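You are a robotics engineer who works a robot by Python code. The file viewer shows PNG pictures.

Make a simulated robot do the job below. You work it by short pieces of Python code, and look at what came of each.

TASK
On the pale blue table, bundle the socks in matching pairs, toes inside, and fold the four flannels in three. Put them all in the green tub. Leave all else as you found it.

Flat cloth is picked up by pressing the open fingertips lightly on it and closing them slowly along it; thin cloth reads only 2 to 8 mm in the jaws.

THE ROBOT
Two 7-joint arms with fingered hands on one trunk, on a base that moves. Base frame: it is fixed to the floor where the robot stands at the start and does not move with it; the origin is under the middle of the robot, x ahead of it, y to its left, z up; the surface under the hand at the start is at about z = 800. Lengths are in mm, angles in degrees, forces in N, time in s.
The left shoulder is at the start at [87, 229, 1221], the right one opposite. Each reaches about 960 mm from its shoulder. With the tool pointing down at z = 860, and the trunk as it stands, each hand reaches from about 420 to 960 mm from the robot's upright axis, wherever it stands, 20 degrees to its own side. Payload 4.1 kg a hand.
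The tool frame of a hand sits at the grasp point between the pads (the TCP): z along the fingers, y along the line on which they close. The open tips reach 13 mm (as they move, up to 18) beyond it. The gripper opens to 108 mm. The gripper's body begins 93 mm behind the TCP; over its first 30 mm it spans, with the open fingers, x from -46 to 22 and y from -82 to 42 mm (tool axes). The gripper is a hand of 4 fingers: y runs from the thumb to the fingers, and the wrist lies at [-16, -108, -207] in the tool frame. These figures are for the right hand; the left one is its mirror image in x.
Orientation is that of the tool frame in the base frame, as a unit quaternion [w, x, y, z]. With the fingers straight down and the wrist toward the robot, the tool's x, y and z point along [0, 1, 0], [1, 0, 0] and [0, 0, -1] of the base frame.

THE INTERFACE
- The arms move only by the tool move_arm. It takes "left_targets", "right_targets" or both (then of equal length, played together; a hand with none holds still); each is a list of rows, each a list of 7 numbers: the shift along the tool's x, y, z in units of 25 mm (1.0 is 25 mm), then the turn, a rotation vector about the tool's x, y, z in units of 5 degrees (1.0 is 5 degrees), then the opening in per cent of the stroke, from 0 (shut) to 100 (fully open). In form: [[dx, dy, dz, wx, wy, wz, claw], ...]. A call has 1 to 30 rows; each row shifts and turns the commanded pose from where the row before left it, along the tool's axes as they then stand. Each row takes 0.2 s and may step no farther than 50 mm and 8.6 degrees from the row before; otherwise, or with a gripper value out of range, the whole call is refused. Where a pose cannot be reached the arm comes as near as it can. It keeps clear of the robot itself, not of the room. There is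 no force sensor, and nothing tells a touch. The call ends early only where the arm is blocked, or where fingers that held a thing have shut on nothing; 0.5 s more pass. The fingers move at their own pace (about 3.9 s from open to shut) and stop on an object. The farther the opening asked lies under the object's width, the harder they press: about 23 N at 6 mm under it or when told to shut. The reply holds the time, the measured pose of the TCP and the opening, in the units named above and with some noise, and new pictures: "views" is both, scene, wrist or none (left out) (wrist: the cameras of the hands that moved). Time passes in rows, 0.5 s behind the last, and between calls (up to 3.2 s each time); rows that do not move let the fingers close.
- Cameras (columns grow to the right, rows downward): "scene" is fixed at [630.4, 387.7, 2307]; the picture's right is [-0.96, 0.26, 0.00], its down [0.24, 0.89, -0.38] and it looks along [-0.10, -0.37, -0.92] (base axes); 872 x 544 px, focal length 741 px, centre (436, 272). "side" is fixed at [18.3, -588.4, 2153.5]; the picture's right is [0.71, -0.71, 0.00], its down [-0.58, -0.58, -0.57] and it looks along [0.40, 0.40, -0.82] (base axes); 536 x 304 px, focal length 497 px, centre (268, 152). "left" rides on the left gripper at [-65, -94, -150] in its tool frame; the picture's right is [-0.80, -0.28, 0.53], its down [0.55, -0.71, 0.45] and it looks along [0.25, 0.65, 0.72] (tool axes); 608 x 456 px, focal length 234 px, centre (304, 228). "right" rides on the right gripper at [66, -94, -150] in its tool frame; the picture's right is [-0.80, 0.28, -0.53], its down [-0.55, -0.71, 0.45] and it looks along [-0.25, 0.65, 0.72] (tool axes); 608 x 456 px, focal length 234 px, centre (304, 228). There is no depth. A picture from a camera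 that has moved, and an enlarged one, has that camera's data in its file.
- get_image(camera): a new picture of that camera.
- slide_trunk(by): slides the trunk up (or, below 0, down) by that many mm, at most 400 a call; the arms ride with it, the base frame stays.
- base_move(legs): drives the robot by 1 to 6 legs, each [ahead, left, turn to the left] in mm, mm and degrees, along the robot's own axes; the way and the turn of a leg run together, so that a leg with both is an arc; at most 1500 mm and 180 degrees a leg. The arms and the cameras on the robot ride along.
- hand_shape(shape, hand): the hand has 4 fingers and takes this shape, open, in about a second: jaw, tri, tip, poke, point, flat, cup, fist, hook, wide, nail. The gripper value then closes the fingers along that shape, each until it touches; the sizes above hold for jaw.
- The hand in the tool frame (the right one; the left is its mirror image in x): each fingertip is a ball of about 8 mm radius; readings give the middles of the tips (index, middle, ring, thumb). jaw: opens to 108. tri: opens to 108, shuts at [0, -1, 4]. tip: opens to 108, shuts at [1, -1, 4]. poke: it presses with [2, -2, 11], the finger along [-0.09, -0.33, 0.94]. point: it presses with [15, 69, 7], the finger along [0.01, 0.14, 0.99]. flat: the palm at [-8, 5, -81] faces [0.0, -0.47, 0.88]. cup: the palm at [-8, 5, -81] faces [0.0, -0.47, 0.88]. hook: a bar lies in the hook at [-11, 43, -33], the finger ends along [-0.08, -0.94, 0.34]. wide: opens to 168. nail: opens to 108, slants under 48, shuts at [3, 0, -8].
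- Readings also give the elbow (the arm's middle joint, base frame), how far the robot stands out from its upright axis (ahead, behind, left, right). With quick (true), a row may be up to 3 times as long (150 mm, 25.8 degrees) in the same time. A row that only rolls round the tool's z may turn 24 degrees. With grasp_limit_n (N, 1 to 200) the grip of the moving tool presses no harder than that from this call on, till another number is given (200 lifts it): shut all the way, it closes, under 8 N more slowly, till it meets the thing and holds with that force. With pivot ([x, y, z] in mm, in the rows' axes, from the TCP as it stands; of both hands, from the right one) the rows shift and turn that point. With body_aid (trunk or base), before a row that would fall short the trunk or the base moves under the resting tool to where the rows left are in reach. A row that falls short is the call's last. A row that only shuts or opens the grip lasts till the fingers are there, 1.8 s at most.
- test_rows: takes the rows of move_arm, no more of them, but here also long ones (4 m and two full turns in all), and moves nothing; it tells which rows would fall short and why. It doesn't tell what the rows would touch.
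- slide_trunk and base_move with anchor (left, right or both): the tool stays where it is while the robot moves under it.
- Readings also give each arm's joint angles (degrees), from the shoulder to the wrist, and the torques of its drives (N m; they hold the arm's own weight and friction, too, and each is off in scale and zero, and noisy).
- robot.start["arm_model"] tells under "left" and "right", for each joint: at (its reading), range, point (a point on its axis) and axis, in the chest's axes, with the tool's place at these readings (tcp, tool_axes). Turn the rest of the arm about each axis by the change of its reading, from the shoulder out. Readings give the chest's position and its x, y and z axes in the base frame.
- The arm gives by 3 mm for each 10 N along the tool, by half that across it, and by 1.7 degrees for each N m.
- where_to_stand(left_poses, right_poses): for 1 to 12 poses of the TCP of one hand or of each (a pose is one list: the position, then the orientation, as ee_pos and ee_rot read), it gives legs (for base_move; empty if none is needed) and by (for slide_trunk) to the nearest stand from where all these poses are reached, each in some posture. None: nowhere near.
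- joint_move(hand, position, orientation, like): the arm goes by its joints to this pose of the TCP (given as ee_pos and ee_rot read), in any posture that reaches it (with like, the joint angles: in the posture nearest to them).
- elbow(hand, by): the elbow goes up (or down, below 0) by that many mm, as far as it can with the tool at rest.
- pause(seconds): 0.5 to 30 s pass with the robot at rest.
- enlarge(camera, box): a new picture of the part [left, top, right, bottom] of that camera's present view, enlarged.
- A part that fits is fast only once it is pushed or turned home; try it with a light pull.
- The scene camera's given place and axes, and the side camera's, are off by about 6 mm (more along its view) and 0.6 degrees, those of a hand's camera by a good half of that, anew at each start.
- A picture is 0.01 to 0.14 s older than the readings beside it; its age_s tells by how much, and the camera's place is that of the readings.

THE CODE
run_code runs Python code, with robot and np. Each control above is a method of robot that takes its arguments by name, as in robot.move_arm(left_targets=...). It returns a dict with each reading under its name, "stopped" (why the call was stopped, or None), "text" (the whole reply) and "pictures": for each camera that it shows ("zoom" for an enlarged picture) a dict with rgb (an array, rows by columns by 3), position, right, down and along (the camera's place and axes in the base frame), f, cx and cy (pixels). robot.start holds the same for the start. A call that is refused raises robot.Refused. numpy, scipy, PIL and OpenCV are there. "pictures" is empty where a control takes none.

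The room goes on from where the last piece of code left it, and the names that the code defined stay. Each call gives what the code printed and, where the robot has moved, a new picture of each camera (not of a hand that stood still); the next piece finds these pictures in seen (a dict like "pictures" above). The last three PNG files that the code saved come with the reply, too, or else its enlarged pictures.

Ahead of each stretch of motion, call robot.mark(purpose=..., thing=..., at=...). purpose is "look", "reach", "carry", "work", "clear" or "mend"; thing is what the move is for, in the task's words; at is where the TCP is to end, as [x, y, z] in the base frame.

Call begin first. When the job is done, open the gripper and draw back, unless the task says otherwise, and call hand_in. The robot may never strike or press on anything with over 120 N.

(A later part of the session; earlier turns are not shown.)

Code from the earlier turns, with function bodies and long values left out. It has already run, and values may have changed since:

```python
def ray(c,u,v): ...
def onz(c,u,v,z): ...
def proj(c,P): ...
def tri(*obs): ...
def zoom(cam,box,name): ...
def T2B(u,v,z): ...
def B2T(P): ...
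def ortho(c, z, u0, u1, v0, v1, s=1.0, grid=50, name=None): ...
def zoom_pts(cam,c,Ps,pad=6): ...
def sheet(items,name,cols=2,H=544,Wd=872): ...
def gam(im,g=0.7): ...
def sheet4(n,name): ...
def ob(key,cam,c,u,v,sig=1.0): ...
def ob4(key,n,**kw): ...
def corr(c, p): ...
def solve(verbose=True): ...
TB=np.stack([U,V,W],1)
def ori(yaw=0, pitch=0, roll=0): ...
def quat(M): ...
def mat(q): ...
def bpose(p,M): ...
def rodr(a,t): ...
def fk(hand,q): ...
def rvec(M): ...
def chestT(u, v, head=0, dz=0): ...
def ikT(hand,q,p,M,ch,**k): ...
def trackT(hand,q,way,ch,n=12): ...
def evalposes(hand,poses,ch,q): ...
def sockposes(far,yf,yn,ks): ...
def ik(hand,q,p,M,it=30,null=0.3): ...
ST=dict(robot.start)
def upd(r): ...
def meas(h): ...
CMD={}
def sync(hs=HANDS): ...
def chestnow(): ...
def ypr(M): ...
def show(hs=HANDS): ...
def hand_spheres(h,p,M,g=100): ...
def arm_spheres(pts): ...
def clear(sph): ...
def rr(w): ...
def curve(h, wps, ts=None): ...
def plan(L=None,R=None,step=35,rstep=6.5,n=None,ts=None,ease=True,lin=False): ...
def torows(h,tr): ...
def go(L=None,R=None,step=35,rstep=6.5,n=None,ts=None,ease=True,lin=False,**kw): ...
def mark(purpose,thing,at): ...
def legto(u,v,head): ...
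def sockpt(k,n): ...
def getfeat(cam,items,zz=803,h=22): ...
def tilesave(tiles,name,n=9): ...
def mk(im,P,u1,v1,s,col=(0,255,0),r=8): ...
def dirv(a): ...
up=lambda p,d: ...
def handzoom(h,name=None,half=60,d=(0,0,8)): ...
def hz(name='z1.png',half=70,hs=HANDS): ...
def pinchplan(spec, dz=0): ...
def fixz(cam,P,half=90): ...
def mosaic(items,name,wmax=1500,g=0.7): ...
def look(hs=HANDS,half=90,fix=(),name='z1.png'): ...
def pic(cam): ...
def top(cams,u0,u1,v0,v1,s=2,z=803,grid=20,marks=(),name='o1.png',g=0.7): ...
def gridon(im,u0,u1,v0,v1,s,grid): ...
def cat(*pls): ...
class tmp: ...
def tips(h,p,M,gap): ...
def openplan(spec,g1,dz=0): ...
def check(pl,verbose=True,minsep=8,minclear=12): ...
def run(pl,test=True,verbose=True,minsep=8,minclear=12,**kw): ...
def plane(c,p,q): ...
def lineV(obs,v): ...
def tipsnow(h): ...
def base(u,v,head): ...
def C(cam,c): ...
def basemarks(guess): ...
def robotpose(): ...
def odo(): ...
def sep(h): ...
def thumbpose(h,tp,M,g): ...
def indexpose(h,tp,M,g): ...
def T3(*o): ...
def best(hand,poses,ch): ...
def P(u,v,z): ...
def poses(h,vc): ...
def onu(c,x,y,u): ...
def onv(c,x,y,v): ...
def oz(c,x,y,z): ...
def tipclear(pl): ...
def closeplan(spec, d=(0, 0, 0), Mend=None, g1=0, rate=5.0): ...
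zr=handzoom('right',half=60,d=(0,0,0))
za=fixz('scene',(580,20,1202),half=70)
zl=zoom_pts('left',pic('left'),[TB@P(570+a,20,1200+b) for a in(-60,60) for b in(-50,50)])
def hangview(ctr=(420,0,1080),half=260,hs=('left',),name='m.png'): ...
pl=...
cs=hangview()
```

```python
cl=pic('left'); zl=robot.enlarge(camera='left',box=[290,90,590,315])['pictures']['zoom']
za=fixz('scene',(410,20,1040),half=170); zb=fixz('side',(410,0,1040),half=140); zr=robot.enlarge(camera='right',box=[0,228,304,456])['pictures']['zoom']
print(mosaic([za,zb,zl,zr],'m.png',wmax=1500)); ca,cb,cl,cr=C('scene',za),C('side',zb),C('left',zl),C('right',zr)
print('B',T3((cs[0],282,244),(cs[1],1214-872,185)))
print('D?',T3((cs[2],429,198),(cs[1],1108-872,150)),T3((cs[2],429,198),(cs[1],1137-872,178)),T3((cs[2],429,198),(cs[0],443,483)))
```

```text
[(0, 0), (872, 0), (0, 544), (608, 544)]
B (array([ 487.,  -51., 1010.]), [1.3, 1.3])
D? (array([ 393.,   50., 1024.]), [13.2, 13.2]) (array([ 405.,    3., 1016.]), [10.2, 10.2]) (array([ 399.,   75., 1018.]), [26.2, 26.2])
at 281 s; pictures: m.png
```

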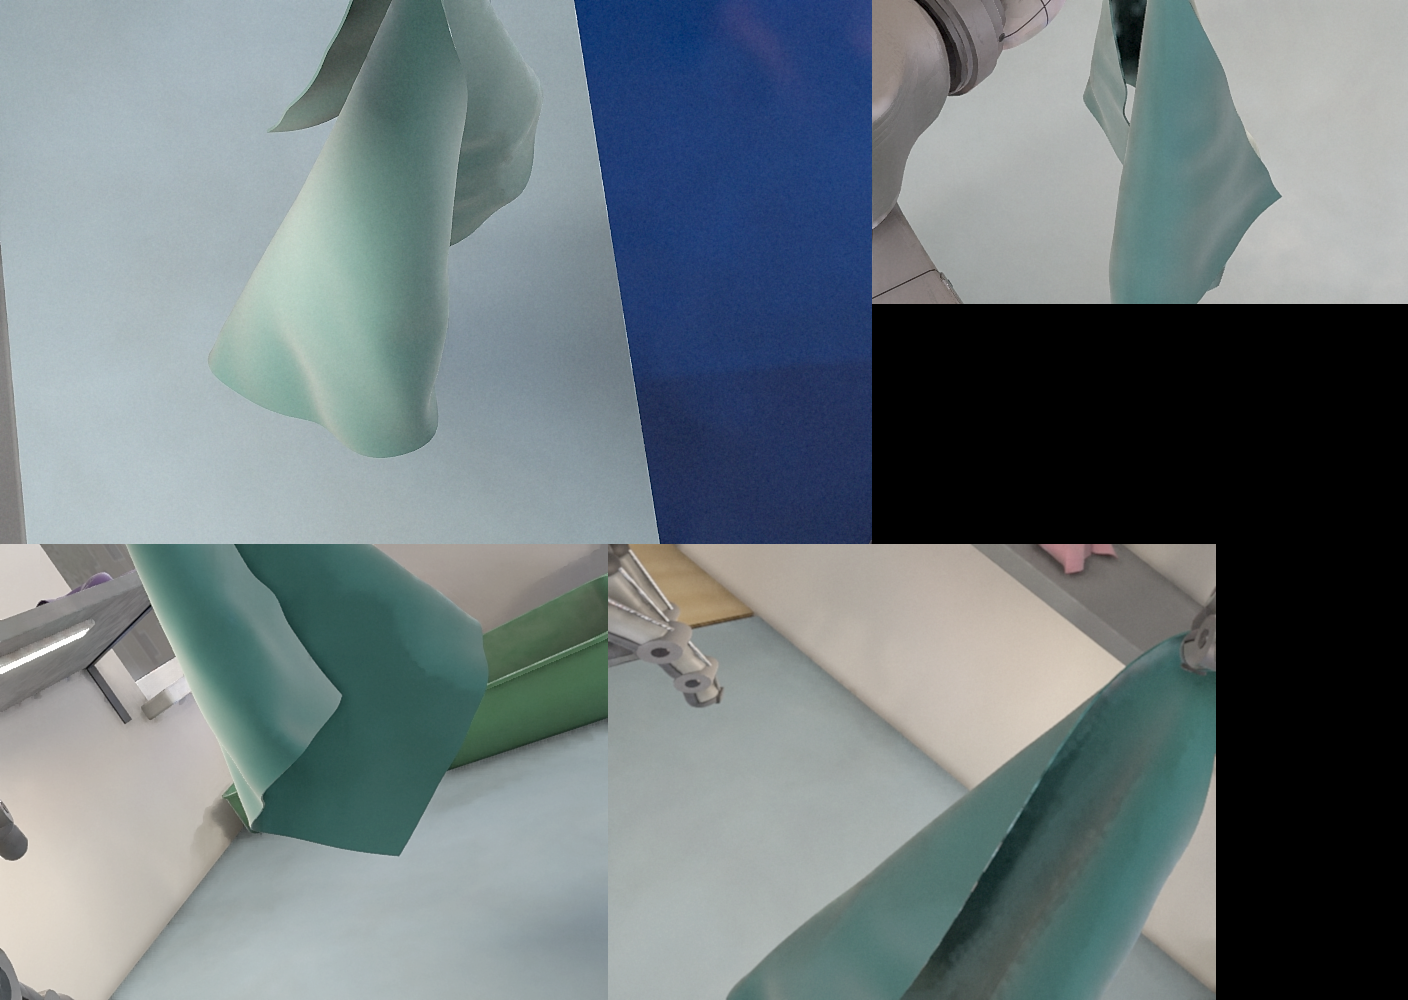

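```python
print('B',T3((ca,268,131),(cb,1281-872,197)))
print('D',T3((cl,342,151),(cb,212,103)))
D=T3((cl,342,151),(cb,212,103))[0]; print('D in scene',proj(ca,np.array([TB@D])).round())
def sphere_hit(c,x,y,A,R):
    p,d=ray(c,x,y); p=B2T(p); d=TB.T@d; b=d@(p-A); disc=b*b-((p-A)@(p-A)-R*R)
    return [(p+d*(-b+s*np.sqrt(max(disc,0)))).round() for s in(-1,1)]
A=meas('right')[0]; print('A',A.round(),np.linalg.norm(D-A),np.linalg.norm(T3((ca,268,131),(cb,1281-872,197))[0]-A))
print('fold',T3((cl,252,285),(ca,209,358)),T3((cl,265,250),(ca,380,457)),T3((cl,305,205),(ca,436,425)))
for v in(-20,0,20): print('C',onv(cl,400,311,v),np.linalg.norm(onv(cl,400,311,v)-A).round())
zl2=robot.enlarge(camera='left',box=[370,140,490,230])['pictures']['zoom']; zb2=fixz('side',D,half=60); za2=fixz('scene',D,half=80)
print(mosaic([za2,zb2,zl2],'m.png',wmax=1500))
```

```text
B (array([ 467.,  -57., 1014.]), [0.5, 0.5])
D (array([ 399.,   53., 1020.]), [8.9, 8.9])
D in scene [[472. 367.]]
A [ 422.   -6. 1291.] 277.9758621754342 284.9818335936747
fold (array([499.,  17., 952.]), [1.6, 1.6]) (array([438.,  78., 992.]), [1.4, 1.4]) (array([ 413.,   69., 1003.]), [1.1, 1.1])
C [441.9 -20.  884.5] 407.0
C [433.1   0.  894.9] 396.0
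C [424.3  20.  905.4] 386.0
[(0, 0), (872, 0), (0, 544)]
at 285 s; pictures: m.png
```

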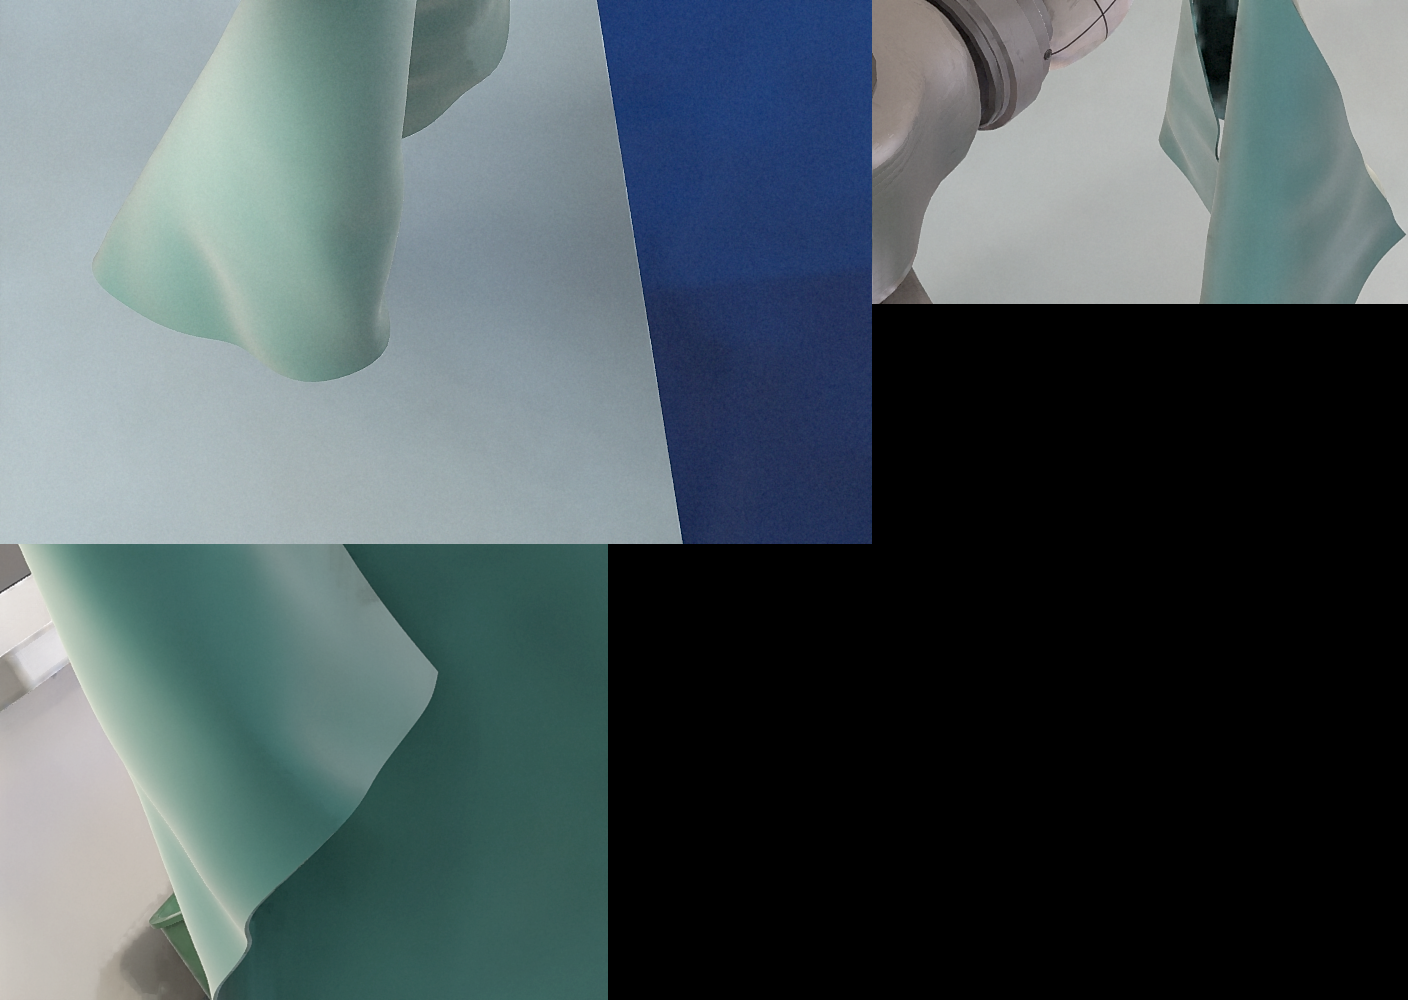

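```python
cl2,cb2,ca2=C('left',zl2),C('side',zb2),C('scene',za2)
for v in(60,40,20,0,-20):
    q=onv(cl2,438,671-544,v); print(q,np.linalg.norm(q-A).round(),proj(cb2,np.array([TB@q])).round()+[872,0],proj(ca2,np.array([TB@q])).round())
for x,y in[(432,160),(400,200),(365,252),(310,310),(250,370)]:
    print((x,y),[(v,onv(cl2,x,y,v)[[0,2]].tolist(),(proj(cb2,np.array([TB@onv(cl2,x,y,v)]))[0].round()+[872,0]).tolist()) for v in(70,45,20)])
def oriY(yawy,alpha,h,tilt=0):
    # closing axis (thumb->index) horizontal at yawy, tilted up by tilt; fingers turned from straight down by alpha toward the robot's far side / inward
    return ori(yawy,tilt,alpha if h=='left' else -alpha)
M=ori(45,0,90); print(M.round(2))
ch=chestnow()
for v in(-200,-100,0):
  for yaw,pit,al in[(-30,20,0),(-50,10,0),(-30,10,40),(-50,10,40),(-70,10,40),(-50,10,60)]:
    print('R',v,yaw,pit,al,best('right',[(P(440,v,1290),oriY(yaw,al,'right',pit))],ch),end=' | ')
  print()
for v in(-150,-50,50):
  for yaw,al in[(30,60),(30,90),(60,60),(60,90),(60,120),(90,90)]:
    print('L',v,yaw,al,best('left',[(P(420,v,1010),oriY(yaw,al,'left'))],ch),end=' | ')
  print()
```

```text
[ 389.3   60.  1018.5] 282.0 [[1116.  156.]] [[470. 294.]]
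[ 396.8   40.  1015. ] 281.0 [[1155.  183.]] [[437. 239.]]
[ 404.3   20.  1011.4] 281.0 [[1194.  211.]] [[404. 186.]]
[ 411.9    0.  1007.9] 283.0 [[1234.  238.]] [[371. 133.]]
[ 419.4  -20.  1004.4] 287.0 [[1274.  266.]] [[339.  81.]]
(432, 160) [(70, [389.5, 1015.0], [1105.0, 144.0]), (45, [399.3, 1010.1], [1155.0, 178.0]), (20, [409.1, 1005.2], [1204.0, 212.0])]
(400, 200) [(70, [398.3, 1010.6], [1123.0, 140.0]), (45, [408.9, 1005.3], [1174.0, 173.0]), (20, [419.6, 999.9], [1225.0, 206.0])]
(365, 252) [(70, [409.5, 1003.9], [1145.0, 135.0]), (45, [421.2, 997.9], [1198.0, 167.0]), (20, [432.9, 991.8], [1251.0, 200.0])]
(310, 310) [(70, [425.9, 997.1], [1177.0, 125.0]), (45, [439.2, 990.4], [1232.0, 156.0]), (20, [452.6, 983.7], [1287.0, 187.0])]
(250, 370) [(70, [445.6, 989.5], [1214.0, 112.0]), (45, [460.9, 982.1], [1272.0, 142.0]), (20, [476.1, 974.7], [1331.0, 171.0])]
[[-0.    0.71 -0.71]
 [ 0.    0.71  0.71]
 [ 1.    0.   -0.  ]]
R -200 -30 20 0 [13] | R -200 -50 10 0 [16] | R -200 -30 10 40 [14] | R -200 -50 10 40 [10] | R -200 -70 10 40 [1] | R -200 -50 10 60 [1] | 
R -100 -30 20 0 [14] | R -100 -50 10 0 [18] | R -100 -30 10 40 [14] | R -100 -50 10 40 [7] | R -100 -70 10 40 [0] | R -100 -50 10 60 [0] | 
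R 0 -30 20 0 [17] | R 0 -50 10 0 [19] | R 0 -30 10 40 [12] | R 0 -50 10 40 [0] | R 0 -70 10 40 [-26] | R 0 -50 10 60 [-27] | 
L -150 30 60 [-179] | L -150 30 90 [-237] | L -150 60 60 [-152] | L -150 60 90 [-200] | L -150 60 120 [-239] | L -150 90 90 [-209] | 
L -50 30 60 [-73] | L -50 30 90 [-133] | L -50 60 60 [-93] | L -50 60 90 [-219] | L -50 60 120 [-188] | L -50 90 90 [-184] | 
L 50 30 60 [3] | L 50 30 90 [-62] | L 50 60 60 [-58] | L 50 60 90 [-82] | L 50 60 120 [-115] | L 50 90 90 [-113] |
at 285 s; pictures: none, as the robot has not moved
```

```python
def oriY(yawy,alpha,h,tilt=0): return ori(yawy,tilt,-alpha if h=='left' else alpha)
print(oriY(45,90,'left').round(2))
for u,z in((440,1290),(480,1290)):
 for v in(-150,-50,50,150):
  print('R',u,z,v,[( (yaw,pit,al),best('right',[(P(u,v,z),oriY(yaw,al,'right',pit))],ch)[0]) for yaw,pit,al in[(-30,20,0),(-50,10,0),(-70,0,0),(-50,10,40),(-70,10,40),(-90,10,40),(-70,0,70),(-90,0,70)]])
for v in(-150,-50,50,150):
  print('L',v,[((yaw,al),best('left',[(P(440,v,1010),oriY(yaw,al,'left'))],ch)[0]) for yaw,al in[(30,60),(30,90),(60,60),(60,90),(60,120),(90,60),(90,90),(90,120),(110,100)]])
```

```text
[[-0.    0.71  0.71]
 [ 0.    0.71 -0.71]
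 [-1.    0.   -0.  ]]
R 440 1290 -150 [((-30, 20, 0), 14), ((-50, 10, 0), 17), ((-70, 0, 0), 18), ((-50, 10, 40), 5), ((-70, 10, 40), 10), ((-90, 10, 40), 6), ((-70, 0, 70), 22), ((-90, 0, 70), 14)]
R 440 1290 -50 [((-30, 20, 0), 16), ((-50, 10, 0), 19), ((-70, 0, 0), 18), ((-50, 10, 40), 0), ((-70, 10, 40), 6), ((-90, 10, 40), 0), ((-70, 0, 70), 16), ((-90, 0, 70), 8)]
R 440 1290 50 [((-30, 20, 0), 17), ((-50, 10, 0), 18), ((-70, 0, 0), 16), ((-50, 10, 40), 5), ((-70, 10, 40), 2), ((-90, 10, 40), -24), ((-70, 0, 70), 10), ((-90, 0, 70), 3)]
R 440 1290 150 [((-30, 20, 0), 17), ((-50, 10, 0), 15), ((-70, 0, 0), 9), ((-50, 10, 40), 4), ((-70, 10, 40), -4), ((-90, 10, 40), -57), ((-70, 0, 70), 5), ((-90, 0, 70), 0)]
R 480 1290 -150 [((-30, 20, 0), 13), ((-50, 10, 0), 17), ((-70, 0, 0), 17), ((-50, 10, 40), 10), ((-70, 10, 40), 10), ((-90, 10, 40), 8), ((-70, 0, 70), 26), ((-90, 0, 70), 16)]
R 480 1290 -50 [((-30, 20, 0), 15), ((-50, 10, 0), 18), ((-70, 0, 0), 17), ((-50, 10, 40), 4), ((-70, 10, 40), 8), ((-90, 10, 40), 3), ((-70, 0, 70), 18), ((-90, 0, 70), 10)]
R 480 1290 50 [((-30, 20, 0), 15), ((-50, 10, 0), 16), ((-70, 0, 0), 13), ((-50, 10, 40), 4), ((-70, 10, 40), 5), ((-90, 10, 40), -5), ((-70, 0, 70), 12), ((-90, 0, 70), 4)]
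R 480 1290 150 [((-30, 20, 0), 11), ((-50, 10, 0), 12), ((-70, 0, 0), -8), ((-50, 10, 40), 6), ((-70, 10, 40), 3), ((-90, 10, 40), -25), ((-70, 0, 70), 7), ((-90, 0, 70), 0)]
L -150 [((30, 60), 19), ((30, 90), -23), ((60, 60), 8), ((60, 90), -151), ((60, 120), -3), ((90, 60), -20), ((90, 90), -76), ((90, 120), -378), ((110, 100), -136)]
L -50 [((30, 60), 27), ((30, 90), 9), ((60, 60), 15), ((60, 90), -100), ((60, 120), 6), ((90, 60), 3), ((90, 90), -114), ((90, 120), -45), ((110, 100), -155)]
L 50 [((30, 60), 35), ((30, 90), 23), ((60, 60), 21), ((60, 90), -94), ((60, 120), 9), ((90, 60), 10), ((90, 90), -140), ((90, 120), 1), ((110, 100), -134)]
L 150 [((30, 60), 36), ((30, 90), 37), ((60, 60), 27), ((60, 90), -13), ((60, 120), 11), ((90, 60), 16), ((90, 90), -125), ((90, 120), 6), ((110, 100), -143)]
at 285 s; pictures: none, as the robot has not moved
```

```python
def follow(h,wps,q=None,ch=None,sub=8):
    ch=ch or chestnow(); q=np.array(ST[h+'_joint angles']) if q is None else q; p0,M0=(CMD[h][0],CMD[h][1]) if len(wps[0])==2 else wps[0][:2]
    for w in wps:
        p,M=w[:2]; dw=rvec(M@M0.T); mg=1e9; em=0; cl=(1e9,)
        for i in range(1,sub+1):
            pi,Mi=p0+(np.array(p)-p0)*i/sub,rr(dw*i/sub)@M0
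            q,e1,e2,m,pts=ikT(h,q,pi,Mi,ch,it=6,null=.15); mg=min(mg,m); em=max(em,e1,e2); cl=min(cl,clear(hand_spheres(h,pi,Mi,0)+arm_spheres(pts)))
        print(np.round(p),'margin',round(mg),'err',round(em),'q',q.round().astype(int).tolist(),'elbow',pts[3].round(),'wrist',pts[5].round(),round(cl[0]),cl[1]); p0,M0=np.array(p,float),M
    return q
follow('right',[(P(430,-20,1260),ori(65,35)),(P(430,-30,1250),ori(112,30)),(P(430,-80,1190),ori(145,0)),(P(420,-115,1130),ori(180,-50)),(P(280,-115,1000),ori(180,-45)),(P(280,-115,900),ori(180,-45)),(P(480,-115,880),ori(180,-45)),(P(380,-115,822),ori(180,-35))]);
```

```text
[ 430.  -20. 1260.] margin 15 err 0 q [83, 65, -92, 111, 26, 4, 64] elbow [ 146. -477. 1422.] wrist [ 357. -215. 1367.] 158 shelf
[ 430.  -30. 1250.] margin 38 err 0 q [91, 45, -105, 62, 4, 76, 73] elbow [ 221. -359. 1425.] wrist [ 519. -207. 1375.] 130 shelf
[ 430.  -80. 1190.] margin 20 err 0 q [94, 36, -104, 48, -31, 95, 58] elbow [ 240. -297. 1430.] wrist [ 528. -129. 1397.] 122 shelf
[ 420. -115. 1130.] margin 25 err 0 q [98, 50, -102, 95, -87, 61, 64] elbow [ 203. -375. 1478.] wrist [ 331.  -99. 1346.] 127 shelf
[ 280. -115. 1000.] margin 31 err 0 q [83, 48, -99, 113, -108, 63, 87] elbow [ 210. -391. 1381.] wrist [ 210.  -99. 1223.] 188 shelf
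[ 280. -115.  900.] margin 31 err 0 q [70, 43, -97, 105, -118, 62, 85] elbow [ 201. -386. 1290.] wrist [ 210.  -99. 1123.] 111 table
[ 480. -115.  880.] margin 44 err 0 q [68, 32, -89, 60, -100, 58, 46] elbow [ 219. -321. 1258.] wrist [ 410.  -99. 1103.] 73 table
[ 380. -115.  822.] margin 55 err 0 q [63, 33, -91, 68, -99, 60, 50] elbow [ 201. -339. 1227.] wrist [ 350.  -99. 1054.] 24 table
at 285 s; pictures: none, as the robot has not moved
```

```python
mark('reach','teal flannel second corner',(465,40,990))
pl=plan(R=[((428,-18,1272),ori(65,37),0),((430,-30,1255),ori(116,32),0)],L=[((458,190,1012),oriY(-22,30,'left',24),55),((465,140,1005),oriY(8,60,'left',0),50)],rstep=7)
run(pl); show(); print(sep('right'))
```

```text
left 16 rows; clearance (117, 'shelf', 6) joint margin 46 err 0 q [29, 46, -50, 98, 30, -18, 94]
right 16 rows; clearance (124, 'shelf', 15) joint margin 15 err 0 q [93, 42, -110, 57, 9, 83, 69]
arms apart 260 at 15 | every row is in reach 
left at [ 468.   139.9 1004.9] ypr [  8.1  -0.1 -60. ] err [ 3.  -0.1 -0.1] gap 54.7 q [30, 46, -52, 98, 27, -18, 98] elbow [  56.  497. 1131.]
right at [ 432.5  -31.5 1255. ] ypr [116.   32.3   0.2] err [ 2.5 -1.5  0. ] gap 0.0 q [93, 43, -112, 58, 10, 84, 68] elbow [ 230. -344. 1430.]
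t 288.6 chest [-219.   27. 1359.] head -0.2 stopped None
9.5
at 289 s; pictures: scene, right, left, side
```

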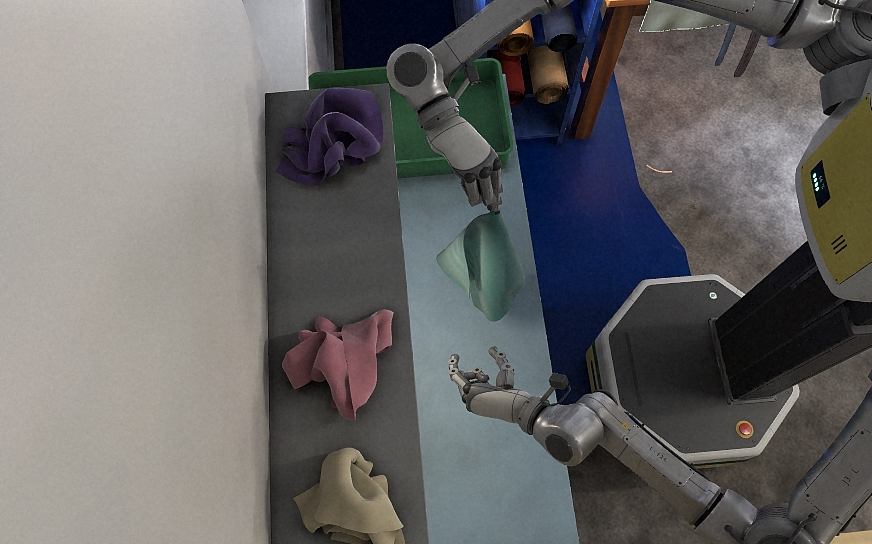

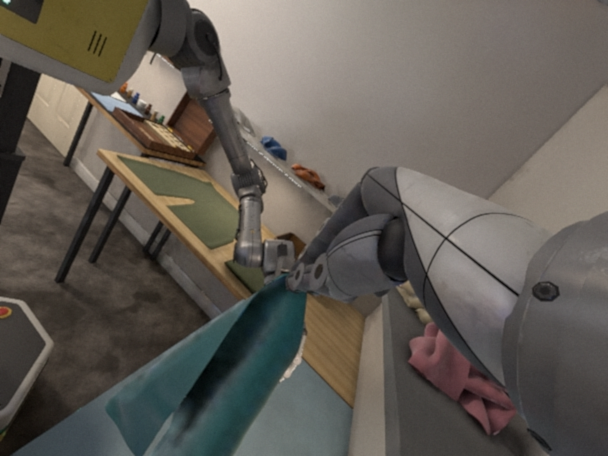

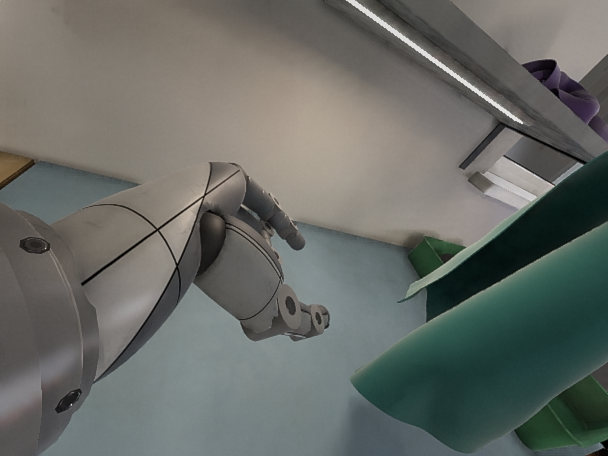

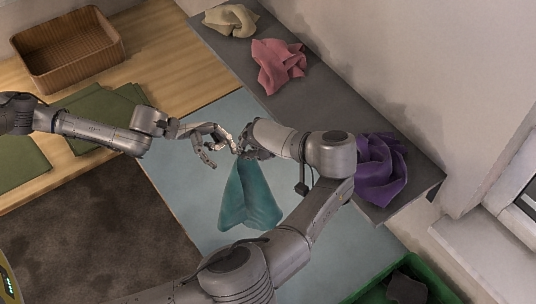

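```python
cs=hangview(ctr=(450,10,1010),half=150); print(ST['clock'])
```

```text
[(0, 0), (872, 0), (0, 544)]
288.6
at 290 s; pictures: m.png
```

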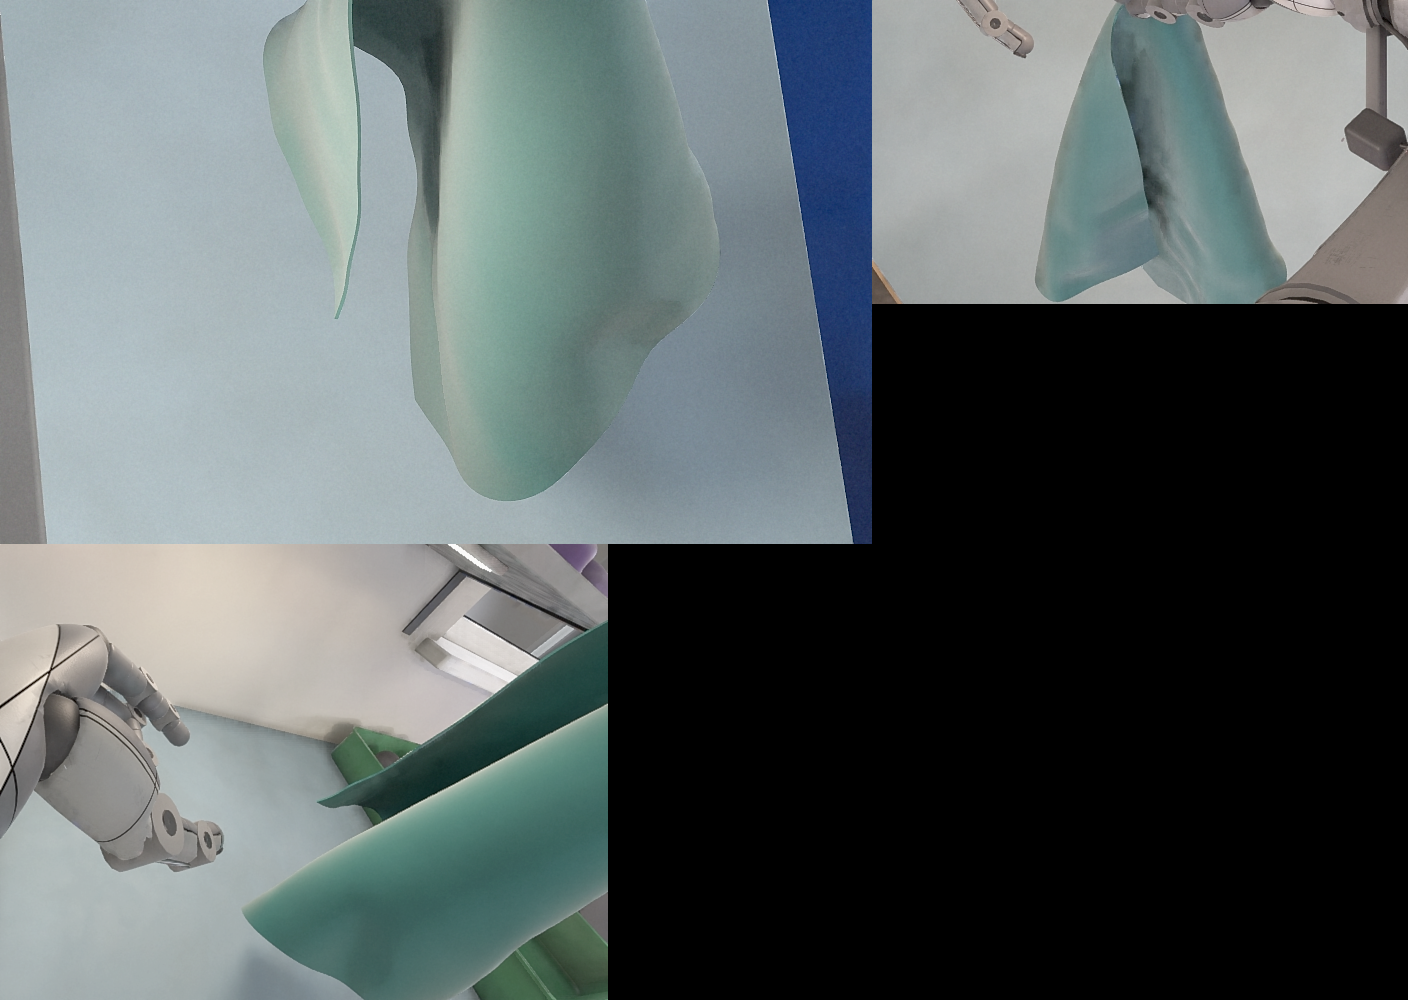

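```python
cs=hangview(ctr=(460,10,1000),half=130,name='m0.png')
p,M=meas('right'); print(np.array(ST['right_fingertips']))
it=[handzoom('right',half=40,d=(0,0,0)),fixz('scene',p,half=50),fixz('side',p,half=50)]; mosaic(it,'m.png',wmax=1500)
```

```text
[(0, 0), (872, 0), (0, 544)]
[[  1.5   4.3   4.9]
 [ -8.8  -3.7 -64.7]
 [-26.7  -3.7 -71.1]
 [  1.7  -5.2   4.4]]
at 292 s; pictures: m0.png, m.png
```

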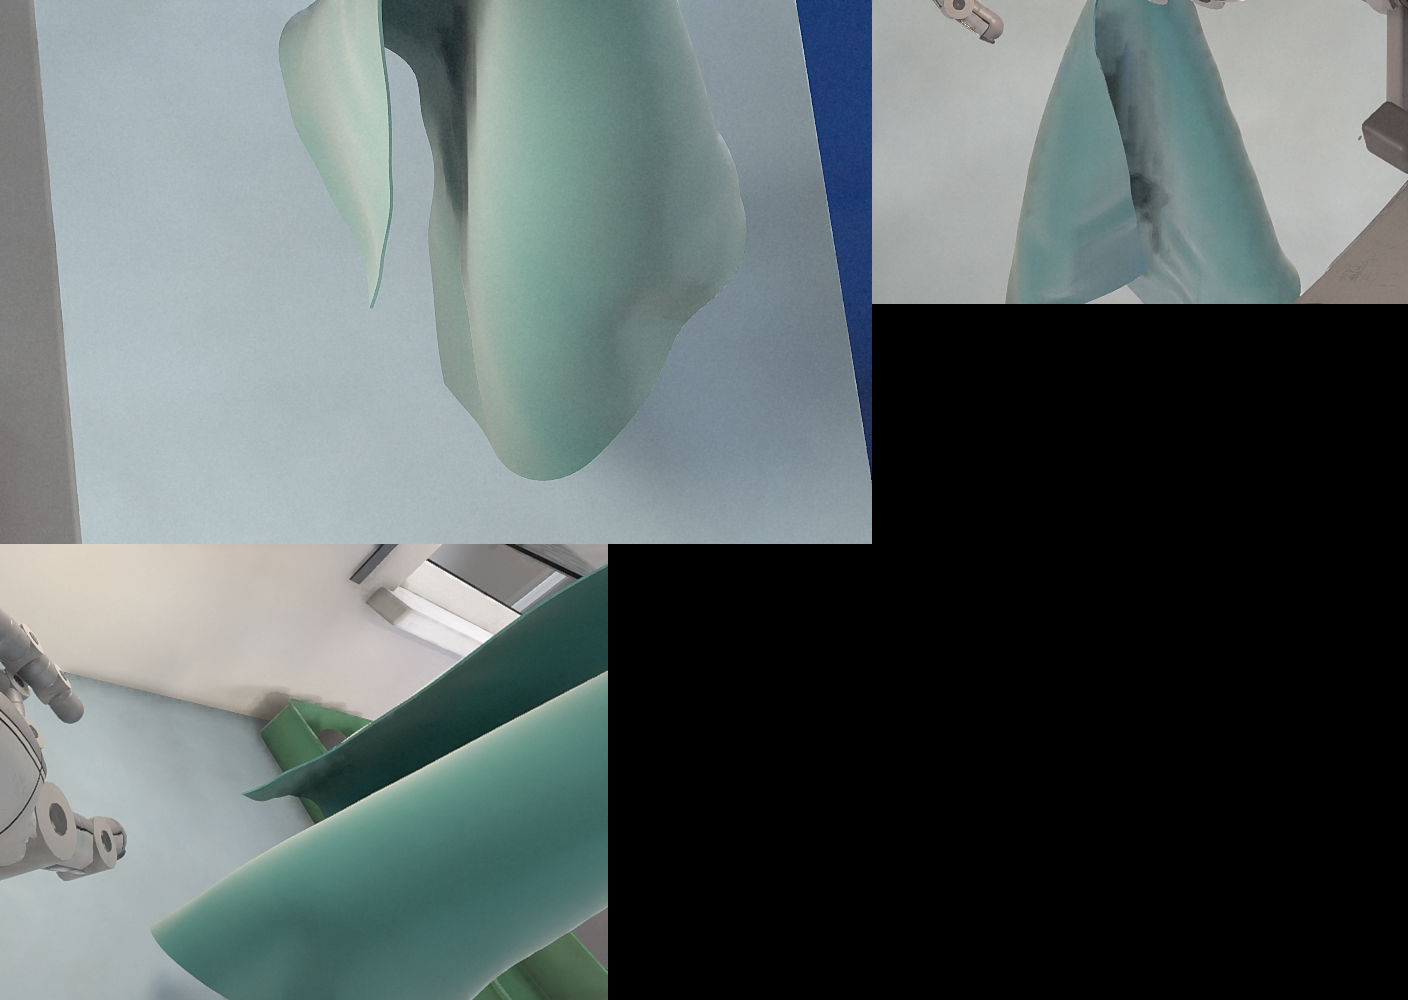

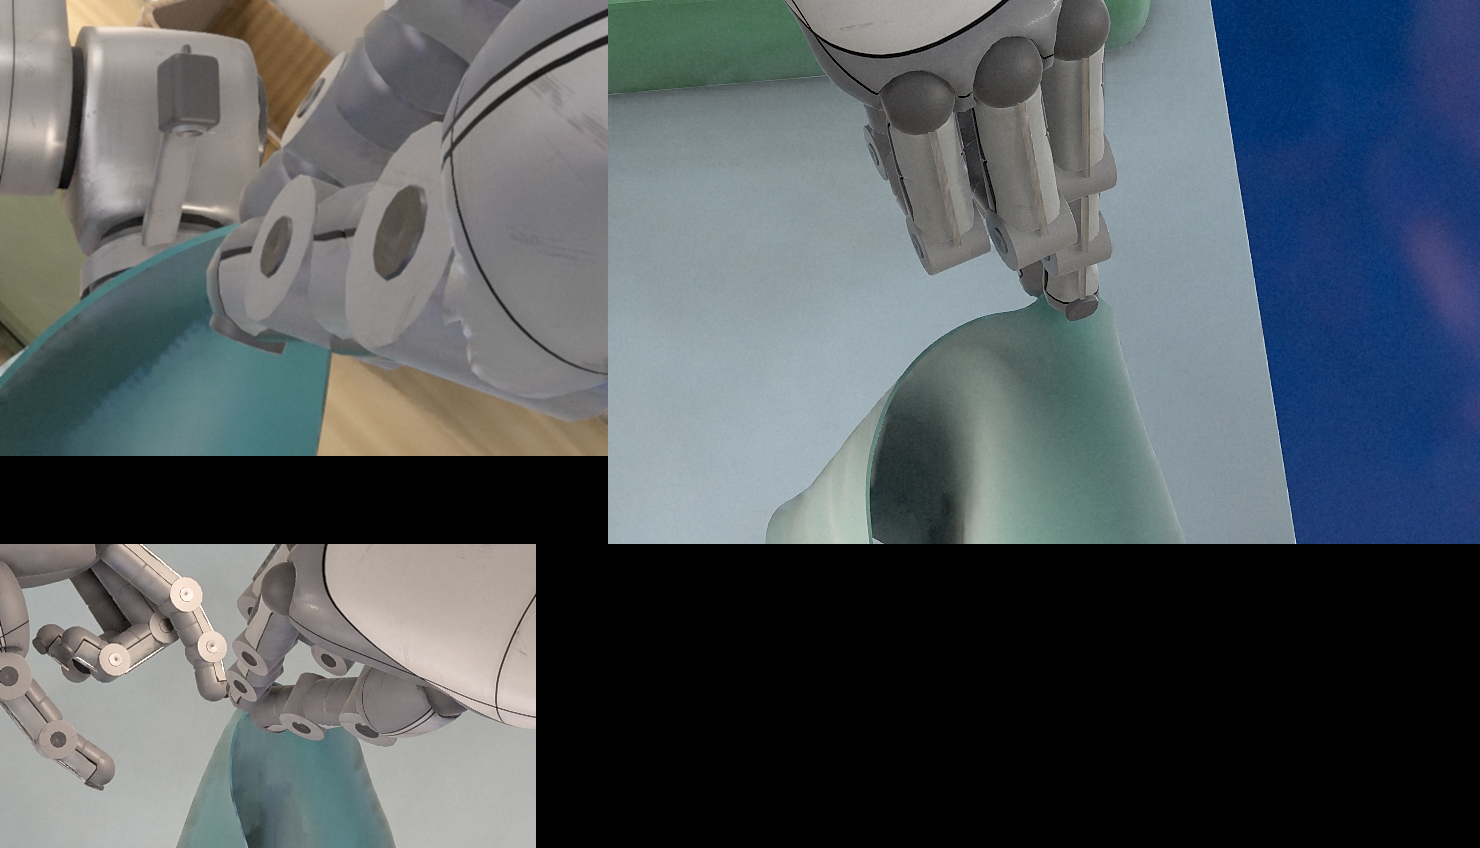

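```python
ca,cb,cl=cs
B,e=T3((ca,372,308),(cl,242,250)); print(B,e,np.linalg.norm(B-p))
def edge3d(c1,pts1,c2,poly2):
    # for each pixel in view 1 the best match on a polyline of view 2
    poly=np.array(poly2,float); S=np.concatenate([np.linspace(a,b,30) for a,b in zip(poly[:-1],poly[1:])]); out=[]
    for x,y in pts1:
        r=[tri((c1,x,y),(c2,*s)) for s in S]; i=int(np.argmin([q[1][0] for q in r])); out.append((B2T(r[i][0]).round().tolist(),r[i][1][0]))
    return out
print('top edge',edge3d(cl,[(290,225),(340,200),(420,143)],ca,[(372,308),(384,255),(391,205),(388,100),(383,0)]))
print('low edge',edge3d(ca,[(355,255),(330,200),(295,130)],cl,[(242,250),(262,257),(300,252),(322,278),(335,290)]))
print('tube',T3((ca,545,480),(cl,152,388)))
```

```text
[481.  15. 985.] [0.9, 0.9] 278.2286662887352
top edge [([477.0, 11.0, 1019.0], 0.0), ([475.0, 3.0, 1048.0], 0.0), ([476.0, -4.0, 1093.0], 0.1)]
low edge [([484.0, -7.0, 979.0], 0.1), ([489.0, -28.0, 974.0], 0.1), ([498.0, -57.0, 968.0], 0.1)]
tube (array([426.,  56., 912.]), [1.9, 1.9])
at 292 s; pictures: none, as the robot has not moved
```

```python
Ml=oriY(8,60,'left'); G=np.array([481.8,-3,997]); n=Ml[:,1]
tgt=thumbpose('left',G-n*15-[2,0,0],Ml,32)
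pl=plan(L=[(tgt[0]-Ml[:,2]*55,Ml,32),tgt],step=25)
run(pl); show(['left']); print(tipsnow('left').round(1))
zl=handzoom('left',half=60,d=(0,0,0)); za=fixz('scene',G,half=70); print(mosaic([zl,za],'m.png'))
```

```text
left 8 rows; clearance (114, 'shelf', 4) joint margin 45 err 0 q [34, 27, -50, 89, 19, -27, 97]
arms apart 161 at 6 | every row is in reach 
left at [ 4.927e+02 -6.000e-01  9.994e+02] ypr [  7.9   0.1 -60. ] err [ 3.  -1.3  0.4] gap 33.7 q [34, 26, -51, 89, 17, -26, 99] elbow [  98.  381. 1084.]
t 294.0 chest [-219.   26. 1360.] head -0.2 stopped None
[[ 516.9   -1.1  997.2]
 [ 481.4   47.  1017.1]
 [ 475.8   63.6 1005.7]
 [ 468.4   -5.2  996.4]]
[(0, 0), (608, 0)]
at 294 s; pictures: scene, left, side, m.png
```

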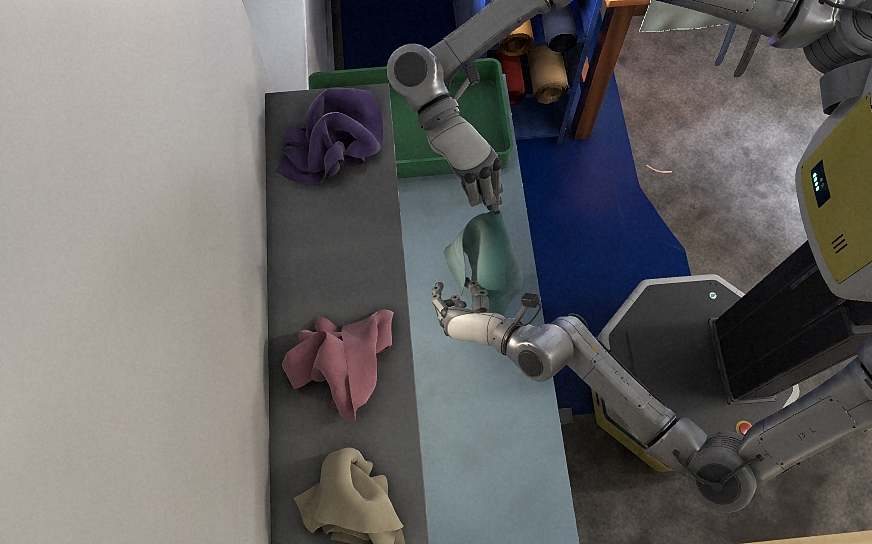

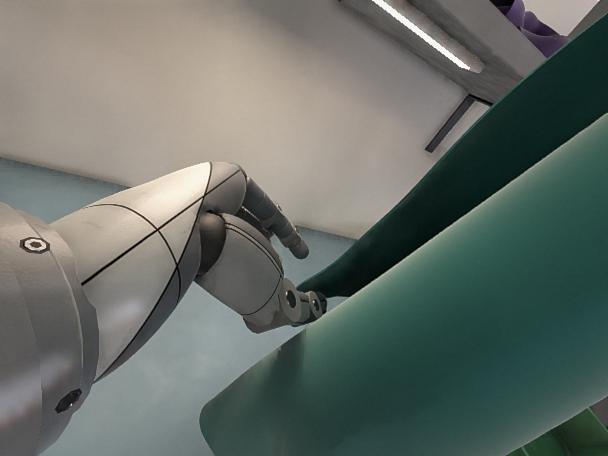

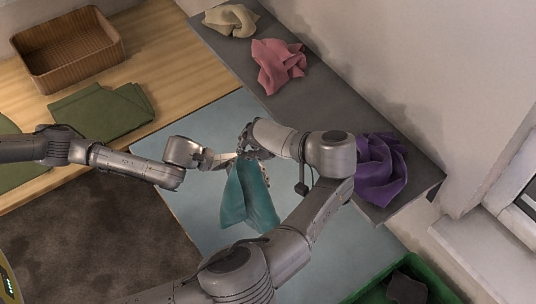

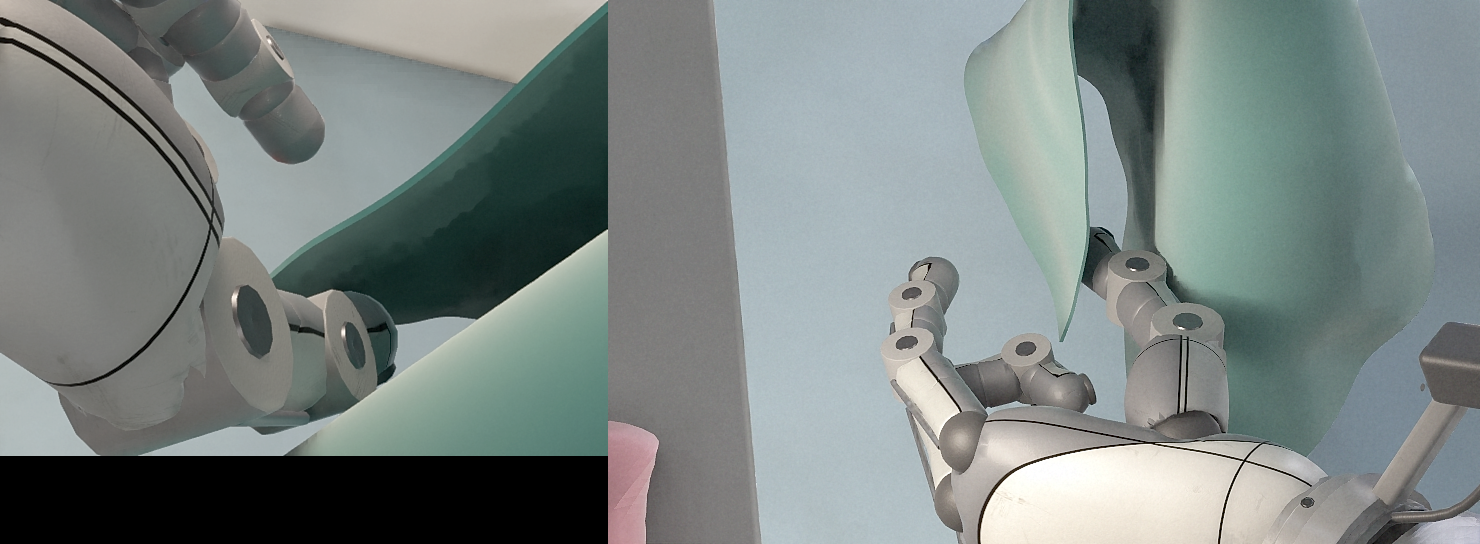

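```python
run(closeplan({'left':'thumb'},d=n*3+[0,-1,0]),verbose=False,grasp_limit_n=10); show(['left']); print(sep('left'),sep('right'))
zl=handzoom('left',half=50,d=(0,0,0)); za=fixz('scene',G,half=70); print(mosaic([zl,za],'m.png'))
```

```text
left at [479.8  -2.2 997.6] ypr [  8.1  -0.1 -60. ] err [ 3.4 -0.8 -0.1] gap 0.0 q [33, 26, -50, 91, 16, -28, 99] elbow [  87.  383. 1076.]
t 297.9 chest [-219.   26. 1360.] head -0.2 stopped None
14.9 10.4
[(0, 0), (608, 0)]
at 298 s; pictures: scene, left, side, m.png
```

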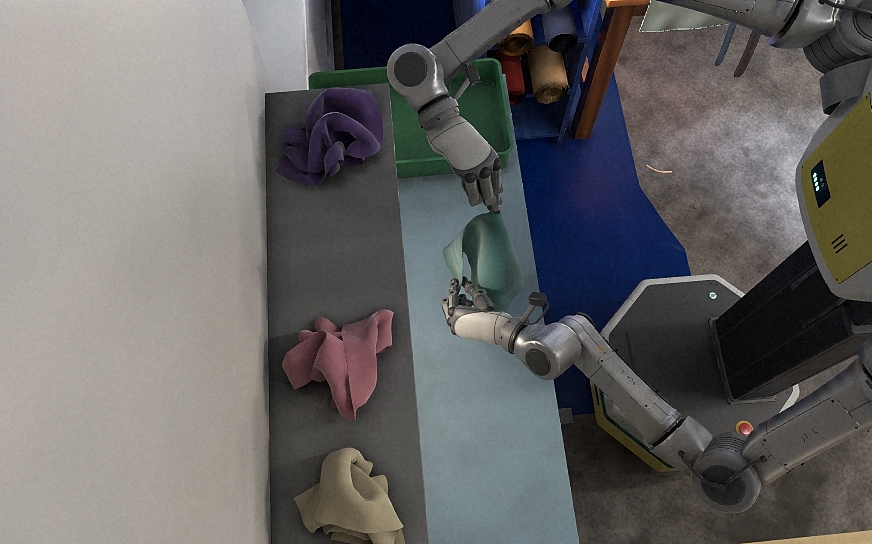

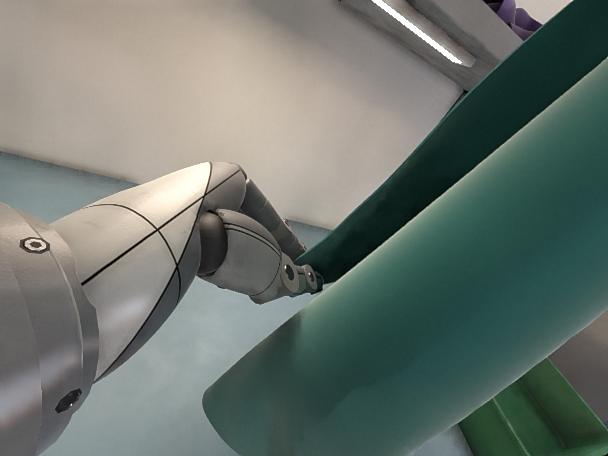

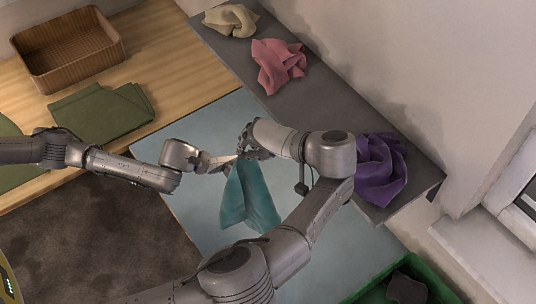

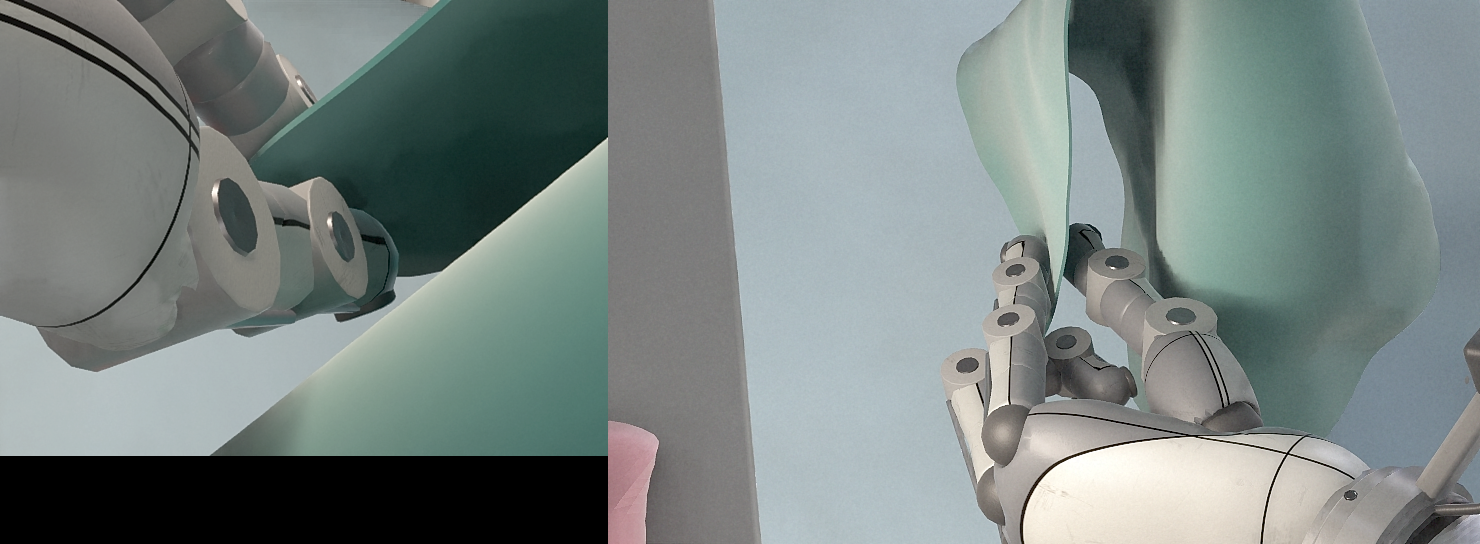

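```python
mark('work','teal flannel: spread',(285,-120,1110))
def pin(h,pt,M,g=0):  # pose that puts the middle between the two tips at pt
    T=tips(h,[0,0,0],M,max(g*1.08,2)); return (np.array(pt,float)-(T[0]+T[1])/2,M,g)
def pinpt(h,cmd=True):
    if cmd: p,M,g=CMD[h]; T=tips(h,p,M,max(g*1.08,2))
    else: T=tipsnow(h)[[0,3]]
    return (T[0]+T[1])/2
def dists(pl):
    return [round(float(np.linalg.norm(sum(tips('left',a[0],a[1],2))/2-sum(tips('right',b[0],b[1],2))/2))) for a,b in zip(pl['left'],pl['right'])]
MR=ori(180,-42,-22); ML=ori(0,38,0)
pl=plan(R=[pin('right',(390,-85,1205),ori(145,-2,-8)),pin('right',(285,-120,1112),MR)],L=[pin('left',(405,90,1040),ori(4,18,-32)),pin('left',(285,138,1112),ML)],rstep=6.5)
print(dists(pl)); run(pl); show(); print(sep('left'),sep('right'))
```

```text
[257, 252, 246, 243, 242, 242, 241, 241, 240, 241, 243, 245, 247, 250, 253, 255, 257, 258]
left 18 rows; clearance (139, 'shelf', 1) joint margin 5 err 0 q [23, 37, -65, 139, -36, -92, 72]
right 18 rows; clearance (129, 'shelf', 0) joint margin 26 err 0 q [97, 66, -107, 118, -78, 45, 48]
arms apart 165 at 7 | every row is in reach 
left at [ 285.9  138.7 1115.2] ypr [ 0.3 38.1 -0.2] err [ 3.1 -0.4  0.4] gap 0.0 q [28, 39, -69, 139, -36, -95, 76] elbow [  44.  459. 1091.]
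right at [ 284.2 -121.4 1115.8] ypr [-164.6  -45.3  -11.6] err [ 1.6 -1.1  1.1] gap 0.0 q [108, 64, -125, 118, -70, 34, 41] elbow [ 143. -440. 1532.]
t 303.0 chest [-221.   25. 1360.] head -0.2 stopped None
11.3 11.7
at 303 s; pictures: scene, right, left, side
```

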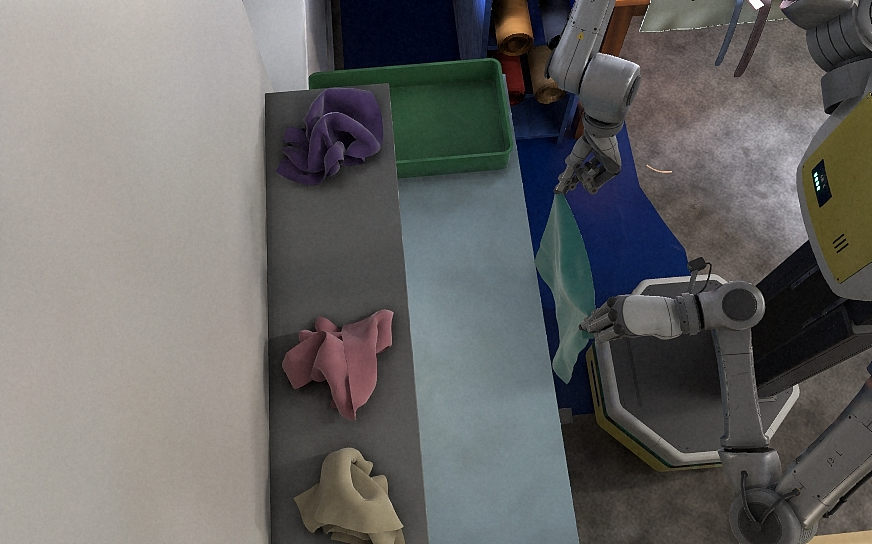

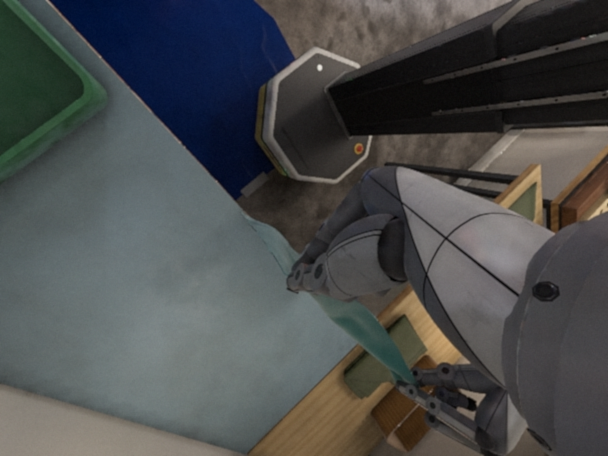

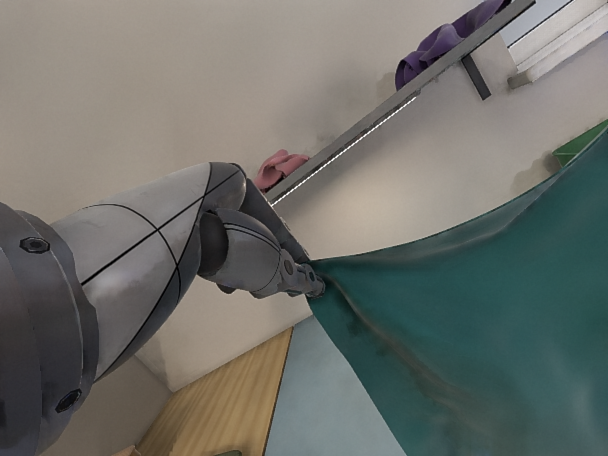

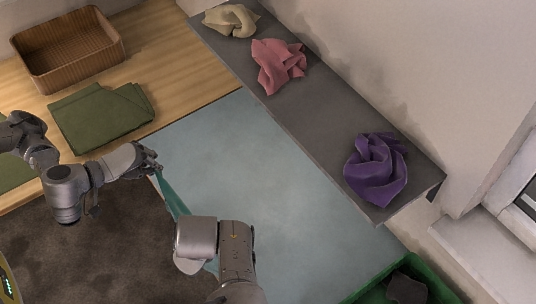

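```python
za=fixz('scene',(285,10,980),half=330); zl=robot.get_image(camera='left')['pictures']['left']; zr=robot.enlarge(camera='right',box=[200,180,480,390])['pictures']['zoom']
print(mosaic([za,zl,zr],'m.png',wmax=1500)); ca=C('scene',za)
```

```text
[(0, 0), (872, 0), (0, 544)]
at 305 s; pictures: m.png
```

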